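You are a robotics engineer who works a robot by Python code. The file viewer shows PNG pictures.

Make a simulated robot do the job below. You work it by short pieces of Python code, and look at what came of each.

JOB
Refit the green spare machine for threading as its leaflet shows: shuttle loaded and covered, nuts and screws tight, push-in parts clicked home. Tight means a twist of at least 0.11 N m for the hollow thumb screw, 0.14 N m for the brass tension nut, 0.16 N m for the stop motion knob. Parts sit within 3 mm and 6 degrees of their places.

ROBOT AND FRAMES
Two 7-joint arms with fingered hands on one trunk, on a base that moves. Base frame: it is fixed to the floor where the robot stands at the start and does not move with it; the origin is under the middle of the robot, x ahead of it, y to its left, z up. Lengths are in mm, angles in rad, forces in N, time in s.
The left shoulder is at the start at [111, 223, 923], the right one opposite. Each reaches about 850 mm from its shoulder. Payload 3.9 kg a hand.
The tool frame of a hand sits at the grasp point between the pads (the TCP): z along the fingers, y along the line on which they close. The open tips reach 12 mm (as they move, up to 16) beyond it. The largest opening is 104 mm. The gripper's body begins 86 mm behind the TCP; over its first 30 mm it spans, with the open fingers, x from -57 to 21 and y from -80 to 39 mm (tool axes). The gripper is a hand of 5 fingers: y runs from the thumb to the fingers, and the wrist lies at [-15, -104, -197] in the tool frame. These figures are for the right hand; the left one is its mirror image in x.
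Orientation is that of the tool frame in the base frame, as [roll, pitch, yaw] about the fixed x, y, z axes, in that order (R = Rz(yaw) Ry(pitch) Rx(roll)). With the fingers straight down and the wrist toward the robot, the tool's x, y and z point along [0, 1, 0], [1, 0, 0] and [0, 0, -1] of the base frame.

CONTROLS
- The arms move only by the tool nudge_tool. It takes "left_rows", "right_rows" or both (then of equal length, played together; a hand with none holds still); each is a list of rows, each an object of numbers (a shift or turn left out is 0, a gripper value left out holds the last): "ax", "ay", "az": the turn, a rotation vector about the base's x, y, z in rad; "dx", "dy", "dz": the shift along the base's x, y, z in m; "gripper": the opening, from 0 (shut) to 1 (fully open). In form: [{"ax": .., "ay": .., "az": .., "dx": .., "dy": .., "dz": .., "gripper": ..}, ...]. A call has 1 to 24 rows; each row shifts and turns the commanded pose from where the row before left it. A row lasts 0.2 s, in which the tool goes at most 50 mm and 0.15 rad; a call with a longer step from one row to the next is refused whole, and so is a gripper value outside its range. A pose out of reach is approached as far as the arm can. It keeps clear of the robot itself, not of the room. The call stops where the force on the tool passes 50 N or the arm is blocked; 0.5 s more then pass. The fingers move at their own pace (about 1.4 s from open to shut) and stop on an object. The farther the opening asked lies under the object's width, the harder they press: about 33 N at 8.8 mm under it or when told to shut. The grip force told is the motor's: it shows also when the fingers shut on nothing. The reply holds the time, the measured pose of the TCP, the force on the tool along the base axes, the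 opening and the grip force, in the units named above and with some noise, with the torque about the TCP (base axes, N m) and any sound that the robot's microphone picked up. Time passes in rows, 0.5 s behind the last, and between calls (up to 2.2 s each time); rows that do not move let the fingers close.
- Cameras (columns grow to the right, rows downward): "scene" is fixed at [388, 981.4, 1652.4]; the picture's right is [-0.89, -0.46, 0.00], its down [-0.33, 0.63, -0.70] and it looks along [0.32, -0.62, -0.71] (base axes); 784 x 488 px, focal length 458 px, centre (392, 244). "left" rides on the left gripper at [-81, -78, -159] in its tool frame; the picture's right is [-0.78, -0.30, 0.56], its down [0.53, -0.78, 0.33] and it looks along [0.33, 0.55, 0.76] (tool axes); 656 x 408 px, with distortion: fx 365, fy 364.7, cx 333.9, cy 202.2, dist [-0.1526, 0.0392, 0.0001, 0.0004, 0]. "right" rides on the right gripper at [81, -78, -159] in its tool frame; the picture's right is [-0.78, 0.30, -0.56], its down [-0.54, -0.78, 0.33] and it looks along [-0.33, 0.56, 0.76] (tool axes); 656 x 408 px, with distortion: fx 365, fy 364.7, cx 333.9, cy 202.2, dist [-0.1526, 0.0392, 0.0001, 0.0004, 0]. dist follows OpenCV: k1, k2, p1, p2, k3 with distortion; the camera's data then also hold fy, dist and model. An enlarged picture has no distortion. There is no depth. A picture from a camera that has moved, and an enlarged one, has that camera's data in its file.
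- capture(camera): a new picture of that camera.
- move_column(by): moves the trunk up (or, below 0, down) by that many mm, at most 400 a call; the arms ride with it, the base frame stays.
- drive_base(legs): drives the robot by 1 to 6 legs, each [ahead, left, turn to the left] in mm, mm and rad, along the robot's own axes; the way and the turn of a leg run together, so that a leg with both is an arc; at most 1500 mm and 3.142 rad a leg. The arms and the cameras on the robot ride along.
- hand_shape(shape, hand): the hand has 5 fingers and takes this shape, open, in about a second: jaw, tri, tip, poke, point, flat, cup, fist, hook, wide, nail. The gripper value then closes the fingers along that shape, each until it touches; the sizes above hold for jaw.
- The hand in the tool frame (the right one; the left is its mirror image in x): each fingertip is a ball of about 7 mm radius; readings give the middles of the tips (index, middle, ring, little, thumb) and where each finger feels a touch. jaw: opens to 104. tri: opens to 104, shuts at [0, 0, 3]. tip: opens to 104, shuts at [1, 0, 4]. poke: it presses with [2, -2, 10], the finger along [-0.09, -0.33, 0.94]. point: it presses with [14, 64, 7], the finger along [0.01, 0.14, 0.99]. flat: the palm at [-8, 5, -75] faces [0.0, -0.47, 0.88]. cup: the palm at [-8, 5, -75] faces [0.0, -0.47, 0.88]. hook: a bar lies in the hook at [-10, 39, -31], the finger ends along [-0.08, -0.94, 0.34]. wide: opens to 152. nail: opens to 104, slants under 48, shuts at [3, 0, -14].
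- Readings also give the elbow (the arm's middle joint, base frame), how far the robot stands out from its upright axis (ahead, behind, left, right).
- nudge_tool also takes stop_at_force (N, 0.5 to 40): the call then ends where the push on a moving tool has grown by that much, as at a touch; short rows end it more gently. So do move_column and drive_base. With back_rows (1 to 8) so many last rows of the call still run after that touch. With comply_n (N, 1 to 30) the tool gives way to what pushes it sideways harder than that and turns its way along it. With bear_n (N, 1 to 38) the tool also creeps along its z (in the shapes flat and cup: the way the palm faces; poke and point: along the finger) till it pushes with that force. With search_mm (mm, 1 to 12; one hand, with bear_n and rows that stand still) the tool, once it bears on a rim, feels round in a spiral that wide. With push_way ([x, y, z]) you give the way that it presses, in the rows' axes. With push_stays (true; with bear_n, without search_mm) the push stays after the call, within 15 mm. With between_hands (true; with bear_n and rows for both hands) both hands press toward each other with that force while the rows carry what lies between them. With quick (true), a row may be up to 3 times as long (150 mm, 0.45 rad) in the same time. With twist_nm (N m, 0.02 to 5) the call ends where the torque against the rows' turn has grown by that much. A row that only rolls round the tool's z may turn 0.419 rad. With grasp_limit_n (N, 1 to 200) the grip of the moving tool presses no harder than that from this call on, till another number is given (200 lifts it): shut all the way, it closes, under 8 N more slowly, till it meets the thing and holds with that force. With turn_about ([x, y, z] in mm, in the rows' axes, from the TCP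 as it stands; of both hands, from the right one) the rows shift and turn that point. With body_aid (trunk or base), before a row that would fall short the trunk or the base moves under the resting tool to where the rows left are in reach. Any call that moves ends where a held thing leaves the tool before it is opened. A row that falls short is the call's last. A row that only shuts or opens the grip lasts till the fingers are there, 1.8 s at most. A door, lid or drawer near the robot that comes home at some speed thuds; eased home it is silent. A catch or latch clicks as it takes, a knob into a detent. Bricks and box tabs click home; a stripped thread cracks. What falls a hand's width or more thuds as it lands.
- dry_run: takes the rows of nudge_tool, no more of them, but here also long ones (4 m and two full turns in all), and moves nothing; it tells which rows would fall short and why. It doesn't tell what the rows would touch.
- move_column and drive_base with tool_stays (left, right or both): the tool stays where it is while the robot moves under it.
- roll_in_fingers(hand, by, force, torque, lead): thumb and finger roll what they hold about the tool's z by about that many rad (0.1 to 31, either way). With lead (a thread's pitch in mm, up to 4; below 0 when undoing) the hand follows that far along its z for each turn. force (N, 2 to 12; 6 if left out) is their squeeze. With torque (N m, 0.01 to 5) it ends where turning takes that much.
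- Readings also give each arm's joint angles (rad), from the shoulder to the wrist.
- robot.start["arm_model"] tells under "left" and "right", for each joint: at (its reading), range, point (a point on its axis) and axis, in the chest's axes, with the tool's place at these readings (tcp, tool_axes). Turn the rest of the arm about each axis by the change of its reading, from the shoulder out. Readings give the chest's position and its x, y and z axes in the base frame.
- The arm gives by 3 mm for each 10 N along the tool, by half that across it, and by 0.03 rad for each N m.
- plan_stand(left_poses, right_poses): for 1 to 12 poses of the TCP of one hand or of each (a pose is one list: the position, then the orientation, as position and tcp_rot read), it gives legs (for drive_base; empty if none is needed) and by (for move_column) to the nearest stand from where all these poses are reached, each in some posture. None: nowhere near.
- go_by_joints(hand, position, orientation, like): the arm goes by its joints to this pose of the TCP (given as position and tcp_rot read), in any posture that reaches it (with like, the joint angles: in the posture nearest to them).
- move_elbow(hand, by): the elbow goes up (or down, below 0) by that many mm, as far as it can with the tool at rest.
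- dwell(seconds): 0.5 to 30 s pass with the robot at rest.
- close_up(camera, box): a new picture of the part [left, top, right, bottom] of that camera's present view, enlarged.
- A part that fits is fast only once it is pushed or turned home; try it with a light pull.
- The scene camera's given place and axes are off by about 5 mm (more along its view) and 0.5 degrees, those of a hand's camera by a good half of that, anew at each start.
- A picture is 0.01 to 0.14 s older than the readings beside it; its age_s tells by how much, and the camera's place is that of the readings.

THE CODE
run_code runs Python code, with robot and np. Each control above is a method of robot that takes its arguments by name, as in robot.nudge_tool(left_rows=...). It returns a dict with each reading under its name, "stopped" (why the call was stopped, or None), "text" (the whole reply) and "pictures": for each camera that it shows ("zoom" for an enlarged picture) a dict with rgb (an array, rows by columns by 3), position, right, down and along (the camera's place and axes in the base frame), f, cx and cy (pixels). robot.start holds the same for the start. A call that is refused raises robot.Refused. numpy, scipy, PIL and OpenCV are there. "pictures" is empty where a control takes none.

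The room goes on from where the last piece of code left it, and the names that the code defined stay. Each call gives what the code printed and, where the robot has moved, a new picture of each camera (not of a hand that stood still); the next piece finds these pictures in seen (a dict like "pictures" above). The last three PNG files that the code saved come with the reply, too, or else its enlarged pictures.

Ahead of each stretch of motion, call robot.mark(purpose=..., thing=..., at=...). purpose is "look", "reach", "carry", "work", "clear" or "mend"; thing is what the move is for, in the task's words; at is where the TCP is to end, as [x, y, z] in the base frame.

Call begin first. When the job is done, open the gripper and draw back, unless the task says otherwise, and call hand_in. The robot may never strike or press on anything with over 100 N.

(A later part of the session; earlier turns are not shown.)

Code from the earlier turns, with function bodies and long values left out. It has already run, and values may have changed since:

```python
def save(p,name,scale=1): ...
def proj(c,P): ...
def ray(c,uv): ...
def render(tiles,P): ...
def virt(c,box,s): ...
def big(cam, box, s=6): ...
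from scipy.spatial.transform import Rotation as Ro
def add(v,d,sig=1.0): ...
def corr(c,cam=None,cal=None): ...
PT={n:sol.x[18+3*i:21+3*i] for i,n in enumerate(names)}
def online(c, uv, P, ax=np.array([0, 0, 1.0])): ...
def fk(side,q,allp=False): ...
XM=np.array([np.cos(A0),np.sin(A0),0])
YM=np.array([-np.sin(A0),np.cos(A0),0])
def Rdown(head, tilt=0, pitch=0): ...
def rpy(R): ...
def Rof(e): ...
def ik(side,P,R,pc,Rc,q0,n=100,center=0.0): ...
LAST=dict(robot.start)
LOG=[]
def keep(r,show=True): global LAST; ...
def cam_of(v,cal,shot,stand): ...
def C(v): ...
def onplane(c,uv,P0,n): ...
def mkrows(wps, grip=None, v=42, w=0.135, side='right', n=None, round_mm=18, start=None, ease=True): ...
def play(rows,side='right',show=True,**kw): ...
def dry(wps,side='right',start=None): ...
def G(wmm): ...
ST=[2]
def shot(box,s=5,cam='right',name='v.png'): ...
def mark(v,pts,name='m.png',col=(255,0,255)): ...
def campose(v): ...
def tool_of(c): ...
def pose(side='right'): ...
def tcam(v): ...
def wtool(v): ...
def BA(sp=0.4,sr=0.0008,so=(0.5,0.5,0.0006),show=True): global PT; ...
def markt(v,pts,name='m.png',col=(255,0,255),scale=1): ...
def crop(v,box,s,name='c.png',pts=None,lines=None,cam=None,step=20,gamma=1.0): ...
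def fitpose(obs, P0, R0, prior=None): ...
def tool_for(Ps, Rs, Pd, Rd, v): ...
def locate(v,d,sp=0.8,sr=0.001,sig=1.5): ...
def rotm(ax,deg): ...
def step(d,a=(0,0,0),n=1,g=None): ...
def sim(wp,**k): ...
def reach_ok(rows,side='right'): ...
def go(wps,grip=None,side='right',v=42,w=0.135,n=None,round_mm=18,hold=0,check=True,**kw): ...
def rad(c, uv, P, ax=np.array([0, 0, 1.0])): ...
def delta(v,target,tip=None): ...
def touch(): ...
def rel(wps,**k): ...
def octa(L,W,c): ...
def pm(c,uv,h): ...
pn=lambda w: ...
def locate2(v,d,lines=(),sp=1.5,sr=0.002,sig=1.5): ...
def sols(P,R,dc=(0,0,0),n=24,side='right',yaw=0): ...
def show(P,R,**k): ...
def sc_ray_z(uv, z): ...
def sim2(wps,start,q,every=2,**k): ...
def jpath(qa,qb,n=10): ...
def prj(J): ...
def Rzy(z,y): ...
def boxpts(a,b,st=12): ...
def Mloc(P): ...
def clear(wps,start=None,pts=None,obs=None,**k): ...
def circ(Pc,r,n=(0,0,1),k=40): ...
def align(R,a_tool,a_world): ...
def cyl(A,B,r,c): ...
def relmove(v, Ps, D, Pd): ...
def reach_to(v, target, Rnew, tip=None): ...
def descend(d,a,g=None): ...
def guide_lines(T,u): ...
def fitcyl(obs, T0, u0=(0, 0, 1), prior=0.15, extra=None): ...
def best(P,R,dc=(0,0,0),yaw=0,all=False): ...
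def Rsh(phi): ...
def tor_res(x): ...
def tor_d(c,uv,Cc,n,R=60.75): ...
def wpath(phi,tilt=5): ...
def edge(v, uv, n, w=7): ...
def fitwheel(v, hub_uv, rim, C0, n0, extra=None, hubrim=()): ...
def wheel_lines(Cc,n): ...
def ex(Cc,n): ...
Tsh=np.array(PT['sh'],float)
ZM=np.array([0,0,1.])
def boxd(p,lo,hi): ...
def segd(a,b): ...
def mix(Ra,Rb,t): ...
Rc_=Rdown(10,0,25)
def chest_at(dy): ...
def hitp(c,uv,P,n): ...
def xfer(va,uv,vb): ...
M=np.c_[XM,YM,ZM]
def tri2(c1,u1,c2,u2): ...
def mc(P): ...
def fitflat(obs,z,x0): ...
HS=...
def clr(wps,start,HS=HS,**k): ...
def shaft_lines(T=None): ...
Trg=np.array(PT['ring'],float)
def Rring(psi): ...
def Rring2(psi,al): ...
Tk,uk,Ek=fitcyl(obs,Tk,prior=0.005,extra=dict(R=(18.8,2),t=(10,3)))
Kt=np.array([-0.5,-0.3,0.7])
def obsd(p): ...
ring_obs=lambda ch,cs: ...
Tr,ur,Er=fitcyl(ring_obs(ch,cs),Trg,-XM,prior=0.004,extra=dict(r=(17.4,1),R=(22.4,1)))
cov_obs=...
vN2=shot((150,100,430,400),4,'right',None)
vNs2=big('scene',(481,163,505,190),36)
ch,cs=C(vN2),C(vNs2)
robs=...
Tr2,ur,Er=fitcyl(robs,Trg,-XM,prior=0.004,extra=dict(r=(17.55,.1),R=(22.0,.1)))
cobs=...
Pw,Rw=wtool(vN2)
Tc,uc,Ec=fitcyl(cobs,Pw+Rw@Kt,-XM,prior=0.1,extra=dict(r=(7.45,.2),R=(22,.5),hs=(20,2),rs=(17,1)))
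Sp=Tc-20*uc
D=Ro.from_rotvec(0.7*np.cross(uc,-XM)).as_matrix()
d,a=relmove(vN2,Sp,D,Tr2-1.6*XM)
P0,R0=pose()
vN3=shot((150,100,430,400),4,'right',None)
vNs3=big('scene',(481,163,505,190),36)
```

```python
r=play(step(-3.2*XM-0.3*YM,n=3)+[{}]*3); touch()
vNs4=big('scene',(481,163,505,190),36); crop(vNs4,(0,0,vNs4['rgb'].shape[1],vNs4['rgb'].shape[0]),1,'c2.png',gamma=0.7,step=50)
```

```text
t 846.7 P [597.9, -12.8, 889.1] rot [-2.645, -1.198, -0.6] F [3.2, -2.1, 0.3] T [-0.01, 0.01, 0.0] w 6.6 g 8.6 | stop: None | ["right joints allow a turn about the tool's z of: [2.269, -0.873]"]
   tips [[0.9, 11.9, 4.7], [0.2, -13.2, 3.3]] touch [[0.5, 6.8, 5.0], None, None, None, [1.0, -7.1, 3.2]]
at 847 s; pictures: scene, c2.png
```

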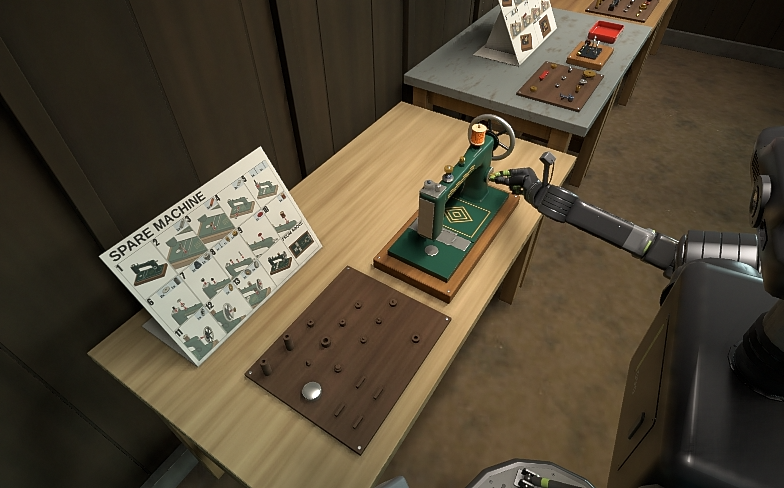

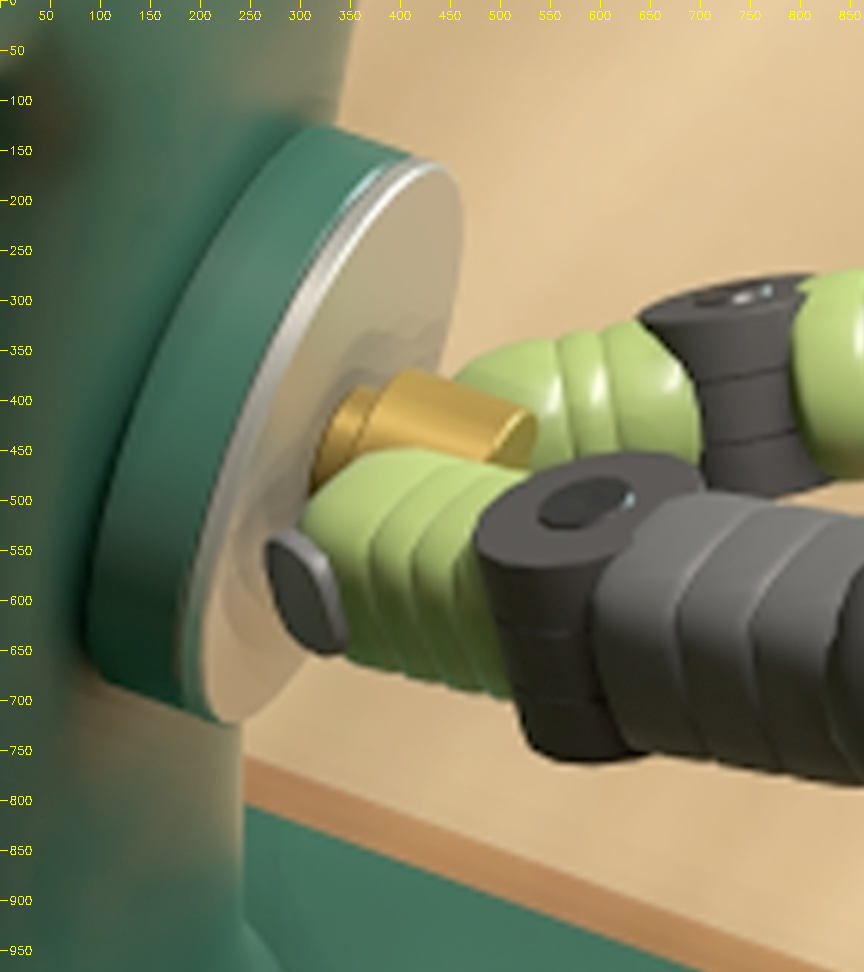

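```python
P0,R0=pose()
robot.mark(purpose='clear',thing='inspection cover',at=[float(x) for x in P0-25*XM])
r=play(step(1.2*XM,g=G(28))); touch()
P0,R0=pose(); Rk=Rdown(10,0,0)
tipk=np.array([0.4,-0.7,3.4]); Phk=np.r_[Tk[:2],779.5+27]-Rk@tipk
wG=[(P0-26*XM+2*ZM,R0),(np.array([570,150,900.]),mix(Rk,R0,0.85)),(np.array([605,350,905.]),mix(Rk,R0,0.42)),(np.array([690,590,870.]),mix(Rk,R0,0.05)),(Phk+[-3,-6,25],Rk),(Phk,Rk)]
clr(wG,(P0,R0)); dry(wG)
```

```text
t 848.1 P [597.4, -13.3, 889.6] rot [-2.644, -1.197, -0.604] F [-0.9, -0.3, 0.2] T [0.0, 0.0, -0.01] w 26.3 g 0.0 | stop: None | ["right joints allow a turn about the tool's z of: [2.269, -0.873]"]
   tips [[0.7, 22.3, 4.4], [0.1, -22.3, 3.8]] touch None
{'wheel': (35.8, 0, 0), 'shaft': (96.4, 0, 0), 'pillar': (31.6, 0, 15), 'bed': (59.0, 0, 9), 'plinth': (63.3, 0, 9), 'table': (52.9, 22, 15), 'head': (25.4, 11, 2), 'arm': (43.1, 10, 2)}
every row is in reach
right fingertips at the last pose, as now bent (base frame): [[753.0, 682.0, 804.0], [728.0, 669.0, 858.0], [729.0, 653.0, 866.0], [730.0, 641.0, 872.0], [709.0, 675.0, 804.0]]
at 848 s; pictures: scene, right
```

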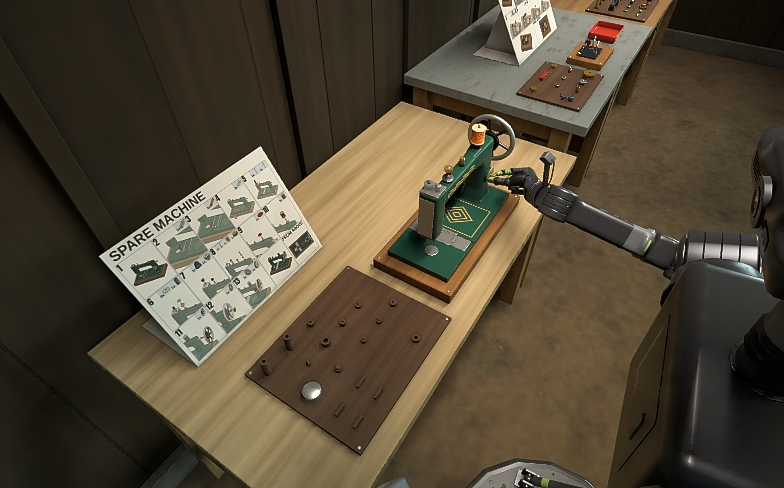

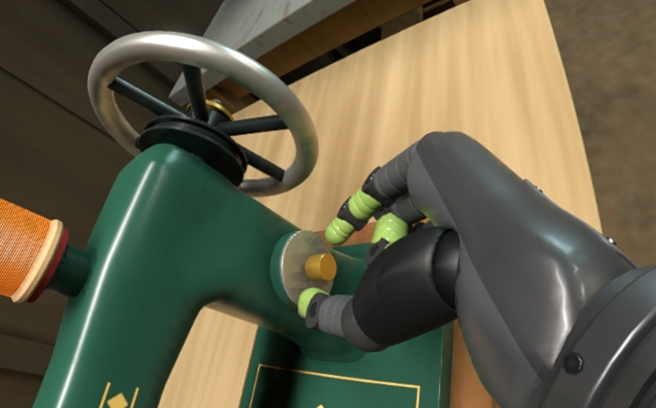

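```python
vW4=shot((130,70,280,200),6,'right','vW4.png')
rows=mkrows(wG,[(0.6,G(53))],42,0.135,'right',None,18)
r=play(rows[:3],show=False) if False else None
robot.mark(purpose='reach',thing='stop motion knob',at=[float(Tk[0]),float(Tk[1]),783])
go(wG,grip=[(0.6,G(53))]); touch()
vP=shot((100,30,460,400),3,'right',None)
crop(vP,(0,0,vP['rgb'].shape[1],vP['rgb'].shape[0]),1,'c.png',pts={k:PT[k] for k in ['h1','h2','peg','tbl','wash','tfl']},lines=[circ(Tk,18.75,ZM),circ(Tk-9.9*ZM,18.75,ZM)],step=100,gamma=0.8)
```

```text
t 853.9 P [732.6, 677.4, 807.9] rot [3.139, 0.004, 1.744] F [-0.1, -0.1, 0.2] T [0.02, 0.0, -0.05] w 51.9 g 0.1 | stop: None | ["right joints allow a turn about the tool's z of: [0.873, -1.396]"]
  err [-0.8  1.  -1.4] [-0.003 -0.001 -0.001] q [1.009, -0.01, -1.059, 1.208, 0.328, -1.292, 0.831] elb [451.8, 400.5, 968.8]
   tips [[-0.8, 34.9, 4.6], [0.4, -35.0, 3.3]] touch None
at 854 s; pictures: scene, right, vW4.png, c.png
```

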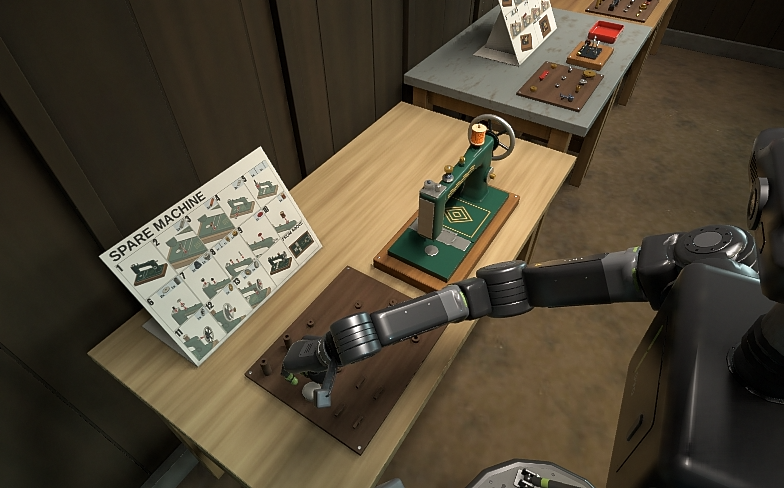

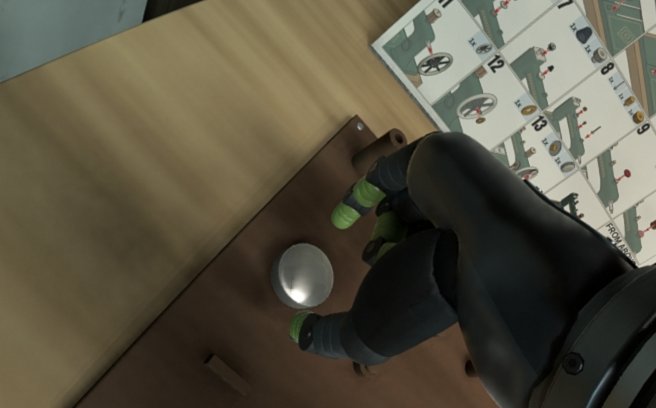

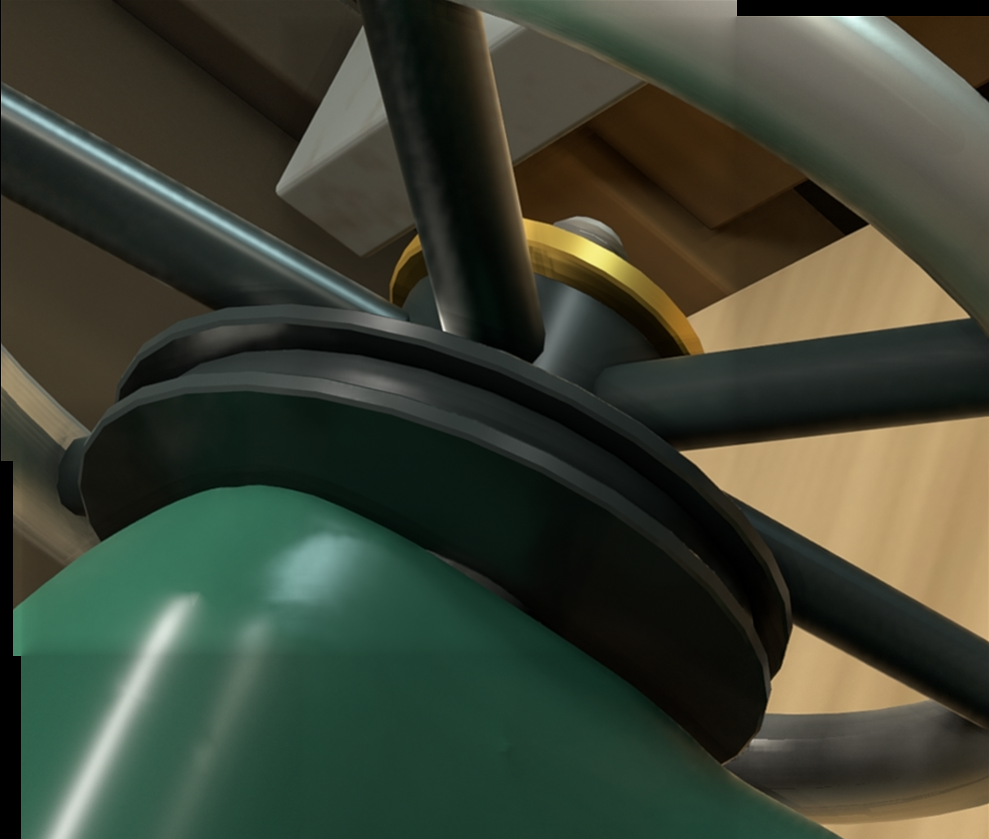

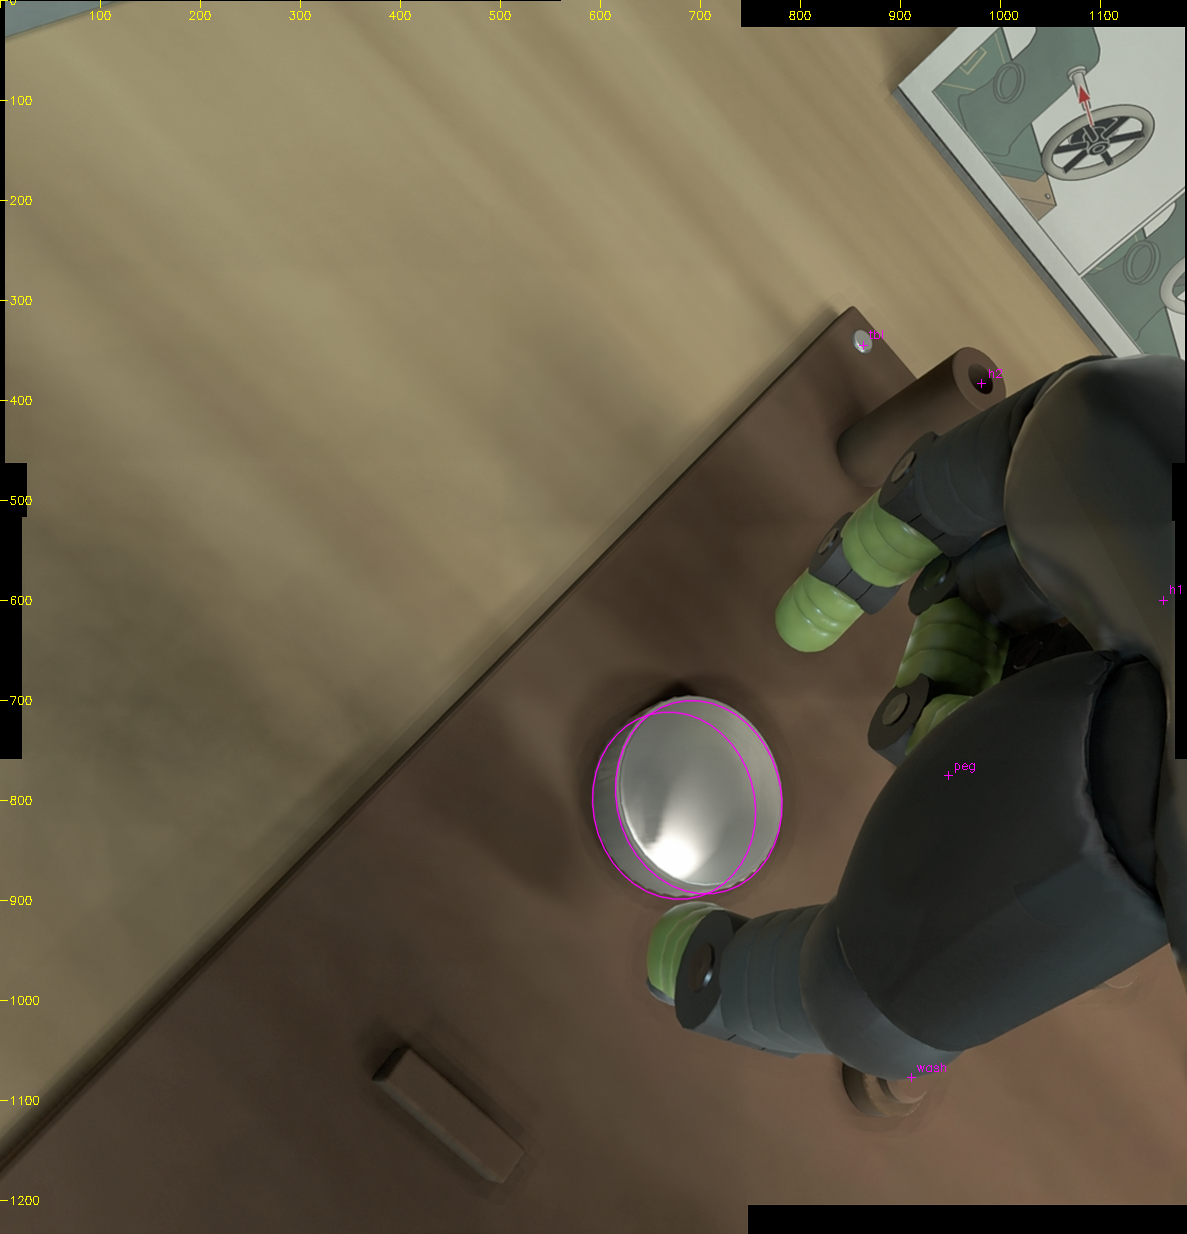

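```python
uk_=proj(C(vP),Tk)+[0,-4]
locate2(vP,[('tbl',(862.5,341)),('h2',(980.5,378.5)),(Tk,uk_)],sp=2,sr=0.003)
Pw,Rw=wtool(vP); tipI=Pw+Rw@np.array(LAST['right_fingertips'][0])
vPs=big('scene',(278,362,330,408),18)
crop(vPs,(0,0,vPs['rgb'].shape[1],vPs['rgb'].shape[0]),1,'c2.png',pts={'I':tipI},lines=[circ(tipI,7.3,ray(C(vPs),proj(C(vPs),tipI))),circ(Tk,18.75,ZM)],step=50)
crop(vP,(570,560,900,930),3,'c.png',pts={'I':tipI},lines=[circ(Tk,18.75,ZM),circ(Tk-9.9*ZM,18.75,ZM),circ(tipI,7.3,ray(C(vP),proj(C(vP),tipI)))],gamma=0.8)
```

```text
shot [ 0.064   0.7807  0.2499 -0.0006  0.0001  0.001 ] res px [-0.3 -0.1  0.6  0.6 -0.3 -0.3]
at 854 s; pictures: c2.png, c.png
```

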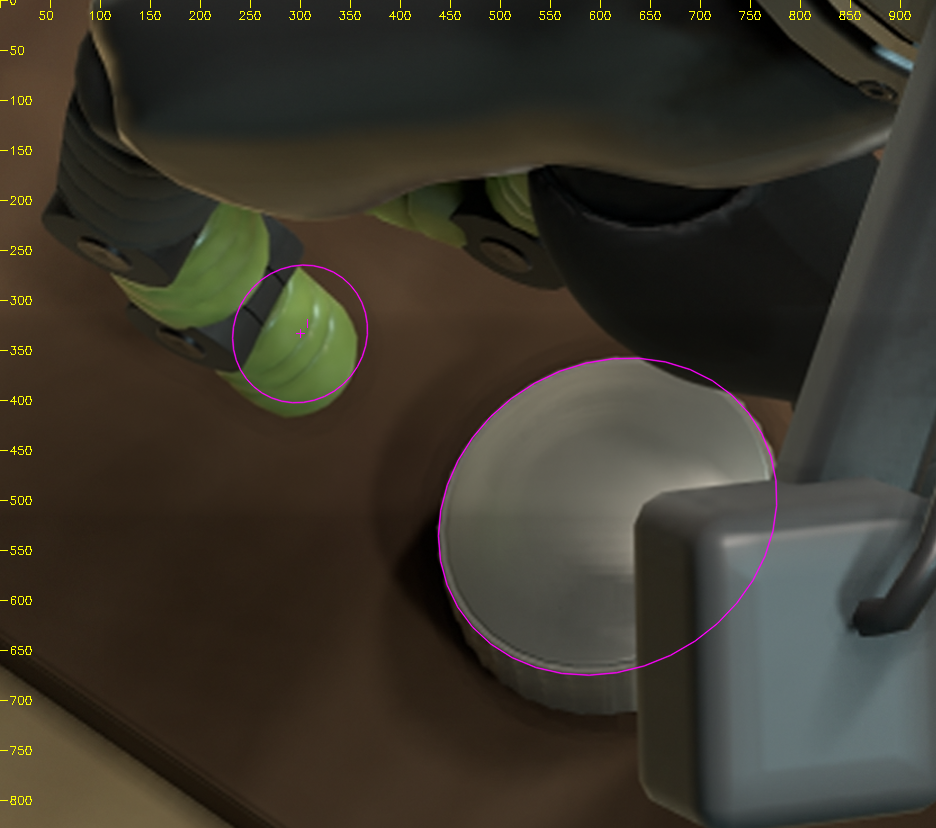

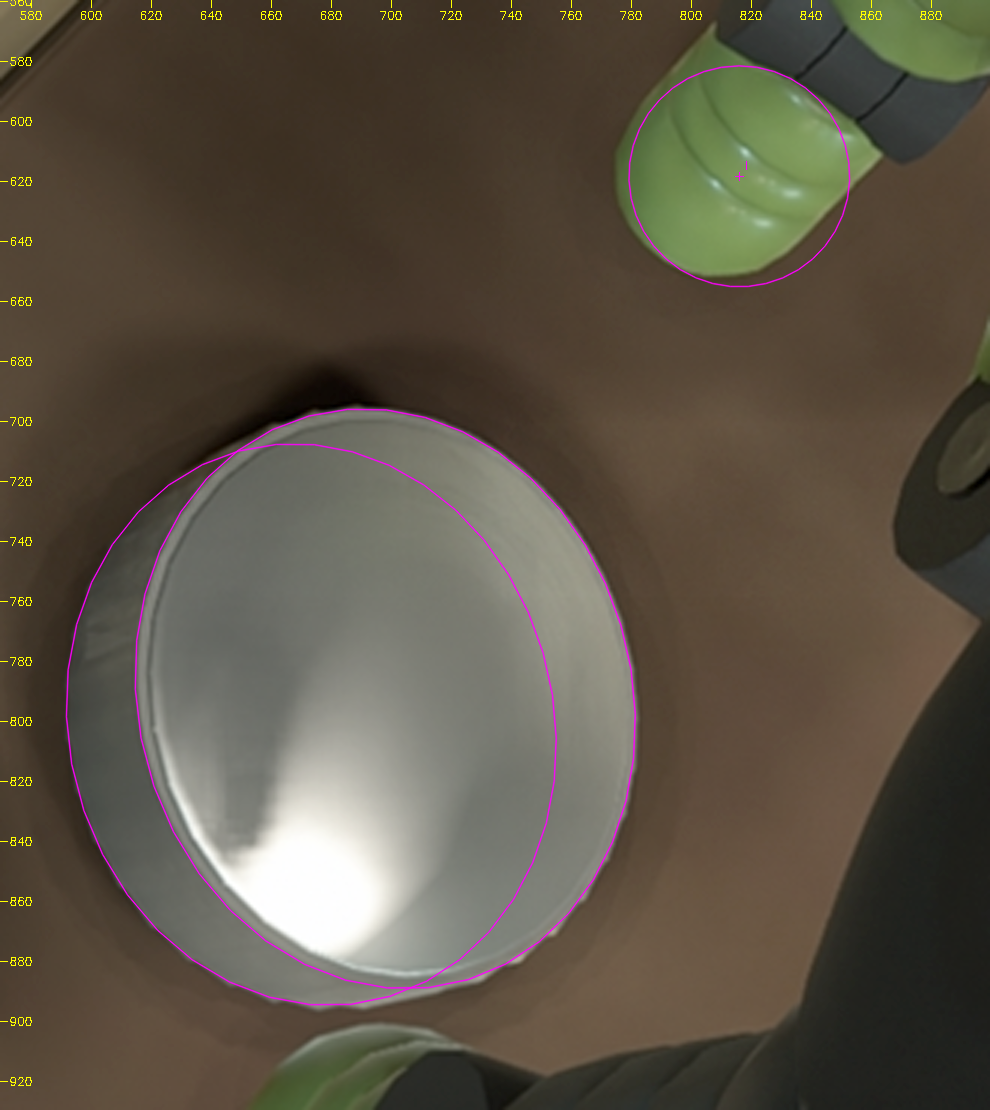

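```python
d,a=reach_to(vP,np.r_[Tk[:2],779.6],Rk,np.array([0.5,-0.6,3.4])); print(d.round(1),a.round(3))
r=play(descend(d,a)+[{}]+[{'gripper':0}]+[{}]*2,grasp_limit_n=7); touch()
vP2=shot((250,190,400,350),6,'right','vP2.png')
```

```text
[  1.1  -0.5 -25.1] [0.003 0.001 0.003]
t 856.0 P [731.5, 677.1, 782.7] rot [3.139, 0.004, 1.744] F [-0.2, 0.2, -0.9] T [-0.01, 0.0, 0.01] w 35.0 g 6.7 | stop: None | ["right joints allow a turn about the tool's z of: [0.873, -1.396]"]
   tips [[0.0, 23.5, 4.0], [-0.2, -26.1, 3.1]] touch [[0.7, 18.8, 3.8], None, None, None, [-0.3, -20.2, 2.8]]
at 856 s; pictures: scene, right, vP2.png
```

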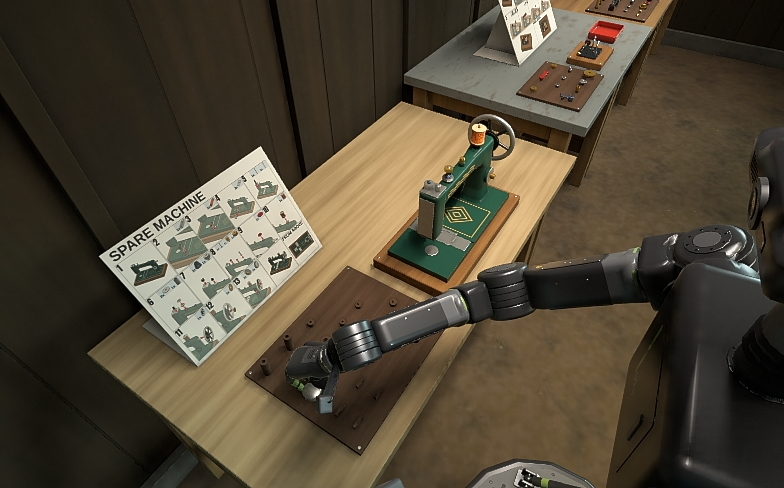

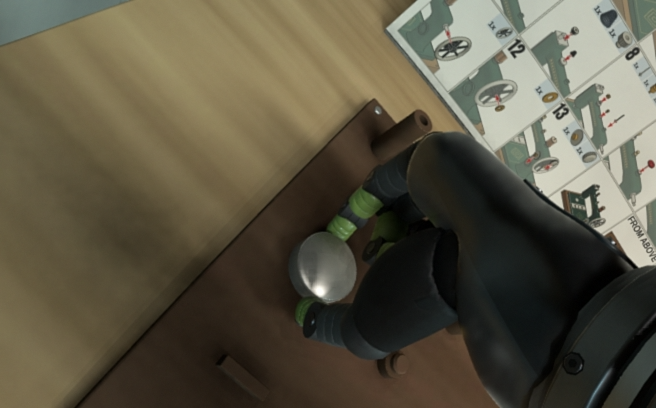

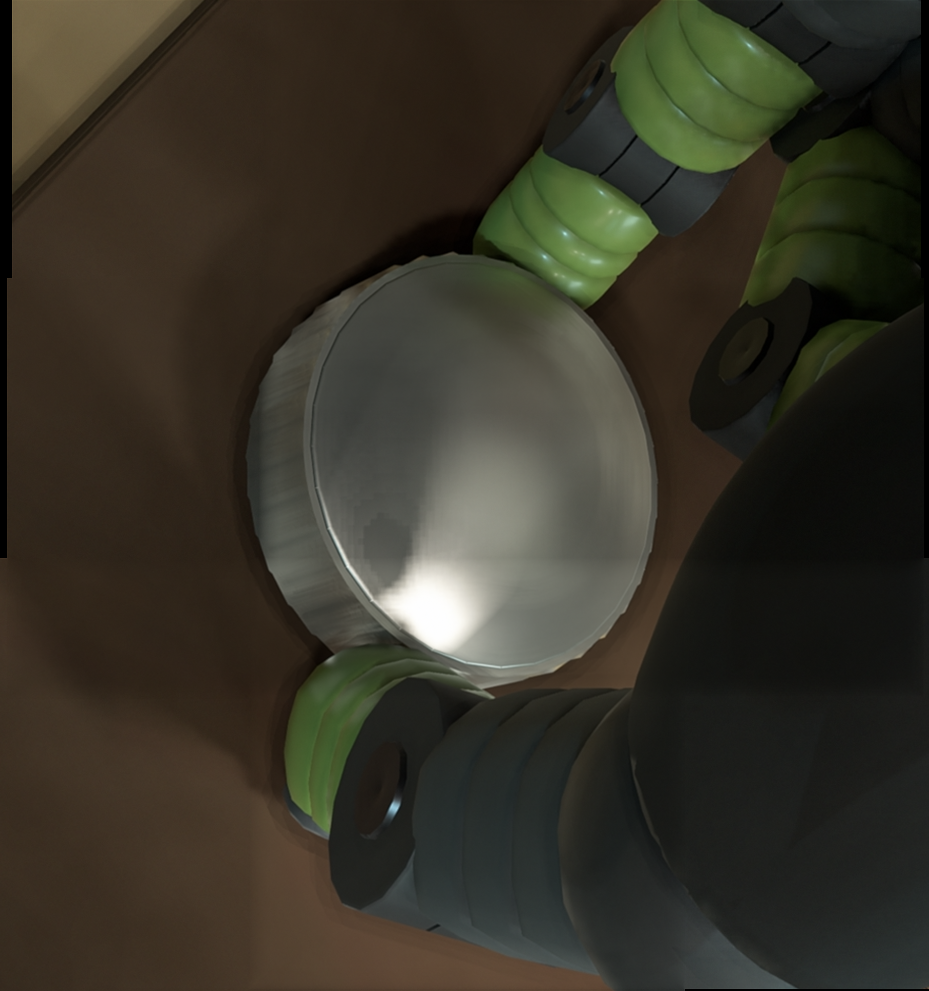

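```python
robot.mark(purpose='carry',thing='stop motion knob',at=[float(x) for x in Tsh-4*YM])
r=play(step([0,0,5])+step([0,0,12])+step([-2,-2,20])); touch()
vP3=shot((250,190,400,350),6,'right','vP3.png')
if LAST['right_grip_width']>30 and LOG[-1].get('right_touch'):
    go([(np.array([705,620,930.]),Rk),(np.array([660,490,1060.]),Rdown(10,0,12)),(np.array([625,335,1120.]),Rc_)]); touch()
    r=keep(robot.drive_base(legs=[[65,-275,0]])); ST[0]+=1
    print([l for l in r['text'].split('\n') if l.startswith(('robot x','stands','chest'))]); touch()
    vP4=shot((250,190,400,350),6,'right',None); crop(vP4,(230,230,680,710),2,'c.png',gamma=0.7)
    vP4s=big('scene',(445,75,495,125),16); save(vP4s,'c2.png')
```

```text
t 857.1 P [730.2, 675.6, 820.0] rot [3.139, 0.004, 1.744] F [-0.4, 0.7, -0.9] T [0.01, 0.01, 0.0] w 31.3 g 7.1 | stop: None | ["right joints allow a turn about the tool's z of: [0.873, -1.571]"]
   tips [[0.0, 23.5, 4.0], [0.1, -24.1, 3.2]] touch [[1.1, 19.2, 4.6], None, None, None, [0.4, -18.5, 3.5]]
t 860.9 P [625.9, 333.7, 1118.3] rot [2.707, -0.002, 1.747] F [0.9, -0.7, -1.2] T [0.0, -0.01, 0.01] w 31.4 g 6.8 | stop: None | ["right joints allow a turn about the tool's z of: [2.094, -3.665]"]
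  err [ 0.6 -0.6 -2.5] [0.002 0.004 0.004] q [0.894, 0.97, -0.222, 2.246, 0.946, -1.499, 0.574] elb [328.3, 115.9, 1035.8]
   tips [[0.0, 23.5, 4.0], [0.1, -24.1, 3.2]] touch [[0.3, 18.7, 4.3], None, None, None, [-1.8, -18.8, 3.1]]
t 863.4 P [690.0, 58.3, 1116.7] rot [2.707, -0.004, 1.748] F [0.0, -0.2, -1.1] T [-0.02, 0.0, -0.02] w 31.4 g 6.7 | stop: None | []
['robot x, y, heading: [213.2, 329.1, 0.001]', 'stands out: [508.0, 386.0, 613.0, 572.0]', 'chest position: [202.5, 329.7, 1153.1]', 'chest axes: [[0.9984, -0.002, -0.0572], [0.002, 1.0, 0.0003], [0.0572, -0.0004, 0.9984]]']
   tips [[0.0, 23.5, 4.0], [0.1, -24.1, 3.2]] touch [[2.1, 19.3, 4.5], None, None, None, [-1.3, -19.0, 3.0]]
at 863 s; pictures: scene, right, left, vP3.png, c.png, c2.png
```

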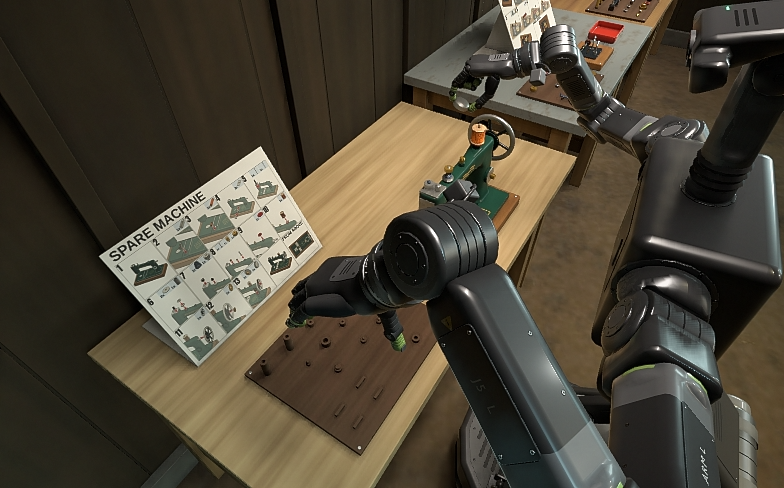

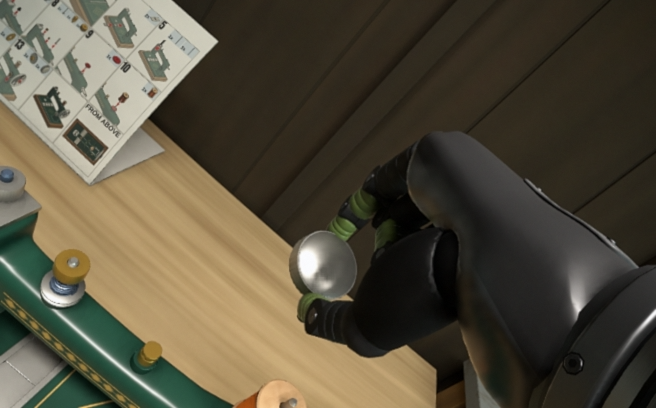

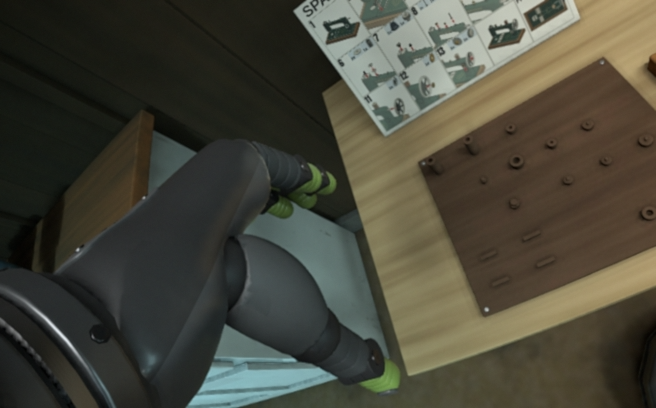

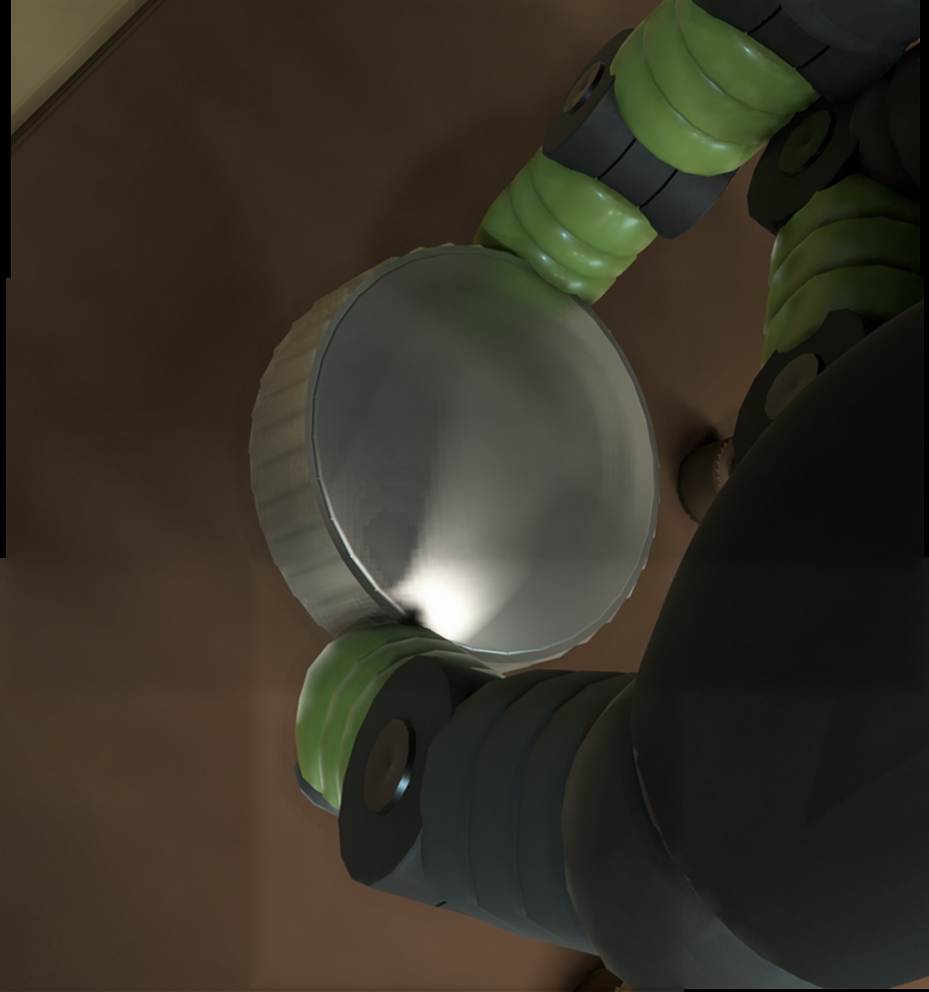

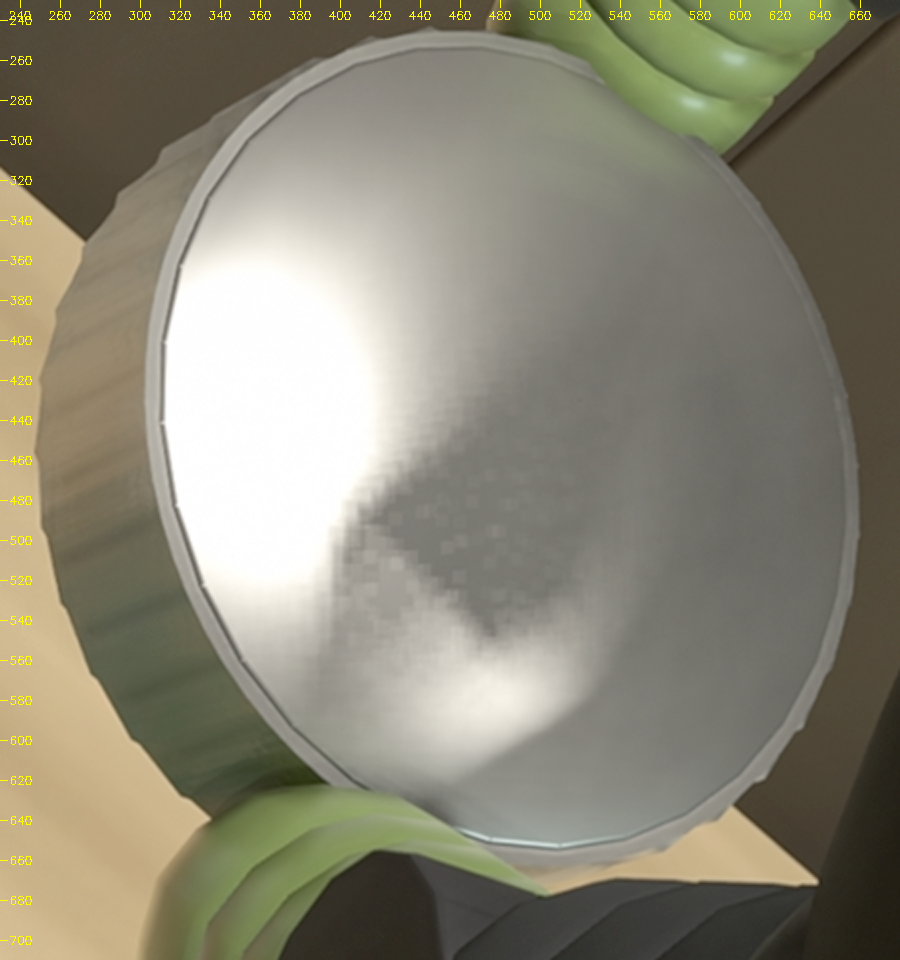

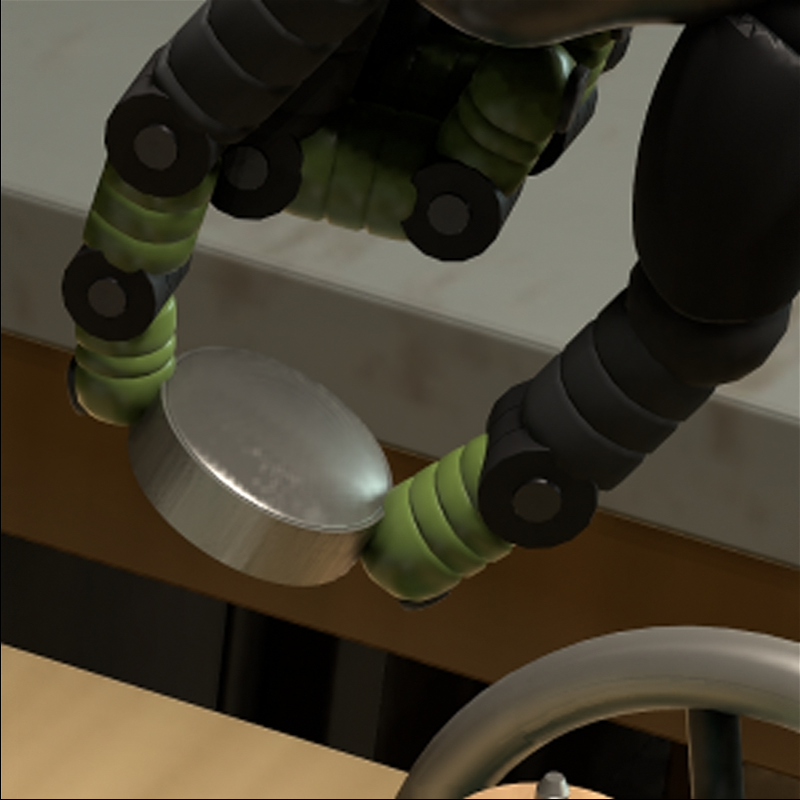

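```python
kn_h=lambda c:[(c,'c',0,'R',[(303,420),(315,350),(352,290),(405,252),(458,245),(515,257),(600,322),(640,395),(659,485),(645,565),(612,620),(560,654),(395,622),(345,565),(312,495)]),
              (c,'c','t','R',[(248,455),(259,385),(290,326),(253,515),(278,570),(318,625)])]
Pw,Rw=wtool(vP4)
T,u,E=fitcyl(kn_h(C(vP4)),Pw+Rw@[0.4,0,0.3],-Rw[:,2],prior=0.1,extra=dict(R=(18.75,.02),t=(9.9,.1)))
Nt=Rw.T@(T-Pw); Un=Rw.T@u; print('tool',Nt.round(2),Un.round(3))
P0,R0=pose()
Rs=Rsh(62); Ph=Tsh-12*YM-Rs@np.array([0.4,0,13.])
wC=[(np.array([670,-90,1120.]),mix(Rs,R0,0.75)),(np.array([640,-168,1050.]),mix(Rs,R0,0.4)),(Ph-40*YM+[0,0,8],Rs),(Ph,Rs)]
sim2(wC,(P0,R0),np.array(LAST['right_joint angles']),every=3); dry(wC+[(Ph+26*YM,Rs)]); clr(wC,(P0,R0),HS=np.vstack([HS,[(0,0,6,21)]]))
```

```text
T [ 688.75   58.44 1119.31] u [-0.387 -0.063  0.92 ] {'R': 18.75, 't': 9.9} res [-0.03 -0.02 -0.1   0.1  -0.03  0.01  0.01 -0.13  0.05  0.04  0.09 -0.09  0.01 -0.01  0.09 -0.06 -0.08  0.08  0.22 -0.09 -0.07]
tool [ 1.67  0.39 -0.6 ] [ 0.011  0.031 -0.999]
[ 687.   42. 1119.] [ 0.86  1.   -0.17  2.22  1.   -1.49  0.57] 0.0 [ 383. -169. 1040.]
[ 674.  -58. 1120.] [ 0.68  1.14  0.11  1.93  1.33 -1.51  0.53] 0.0 [ 335. -193. 1052.]
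[ 659. -119. 1094.] [ 0.57  1.15  0.24  1.67  1.49 -1.61  0.57] 0.0 [ 320. -196. 1049.]
[ 643. -159. 1058.] [ 0.5   1.14  0.3   1.42  1.59 -1.71  0.66] 0.0 [ 314. -195. 1040.]
[ 638. -166. 1021.] [ 0.47  1.09  0.29  1.26  1.67 -1.78  0.83] 0.0 [ 316. -188. 1025.]
[ 635. -163.  983.] [ 0.42  1.03  0.3   1.12  1.75 -1.83  1.03] 0.0 [ 317. -178. 1003.]
[ 638. -122.  961.] [ 0.3   0.94  0.35  1.25  1.79 -1.77  1.21] 0.0 [ 304. -163.  972.]
every row is in reach
right fingertips at the last pose, as now bent (base frame): [[653.0, -91.0, 940.0], [628.0, -152.0, 959.0], [612.0, -157.0, 952.0], [600.0, -161.0, 948.0], [631.0, -90.0, 981.0]]
{'wheel': (14.0, 18, 20), 'shaft': (-2.0, 18, 20), 'pillar': (43.0, 18, 20), 'bed': (133.4, 18, 1), 'plinth': (130.8, 18, 8), 'table': (133.7, 18, 6), 'head': (156.9, 0, 20), 'arm': (63.2, 0, 20)}
at 863 s; pictures: scene
```

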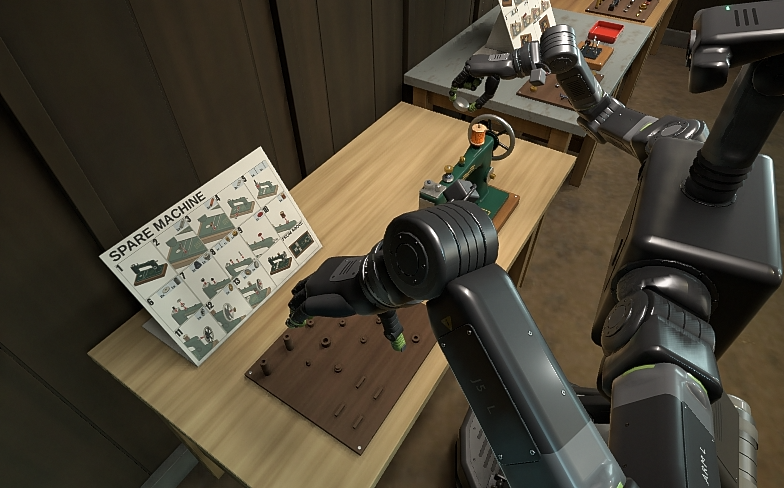

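```python
Rs=align(Rsh(70),-np.array([0.005,0.02,-1])/np.linalg.norm([0.005,0.02,-1]),YM); Ph=Tsh-12*YM-Rs@np.array([0.8,0.4,13.])
wC=[(np.array([670,-90,1120.]),mix(Rs,R0,0.75)),(np.array([640,-168,1050.]),mix(Rs,R0,0.4)),(Ph-40*YM+[0,0,8],Rs),(Ph,Rs)]
go(wC); touch()
vQ=shot((230,180,400,340),6,'right','vQ.png')
vQs=big('scene',(480,115,525,160),18); save(vQs,'vQs.png')
vQd=shot((150,30,430,400),3,'right',None)
crop(vQd,(0,0,vQd['rgb'].shape[1],vQd['rgb'].shape[0]),1,'c3.png',pts={k:PT[k] for k in ['gbr','bbr','sbr','tbr','ptop']},lines=[circ(Tsh+12*YM,15,YM)],step=100)
```

```text
t 868.5 P [639.3, -120.9, 960.4] rot [-1.587, -0.35, -0.097] F [-0.6, 0.1, -1.1] T [-0.01, 0.03, -0.01] w 33.0 g 6.9 | stop: None | ["right joints allow a turn about the tool's z of: [0.524, -2.269]"]
  err [0.9 2.1 1.4] [ 0.005 -0.     0.004] q [0.314, 1.052, 0.183, 1.237, 1.899, -1.728, 1.306] elb [299.4, -182.2, 1000.8]
   tips [[-1.3, 22.9, 4.1], [0.4, -25.5, 2.4]] touch [[0.3, 18.0, 4.7], None, None, None, [-0.3, -19.4, 2.0]]
at 869 s; pictures: scene, right, vQ.png, vQs.png, c3.png
```

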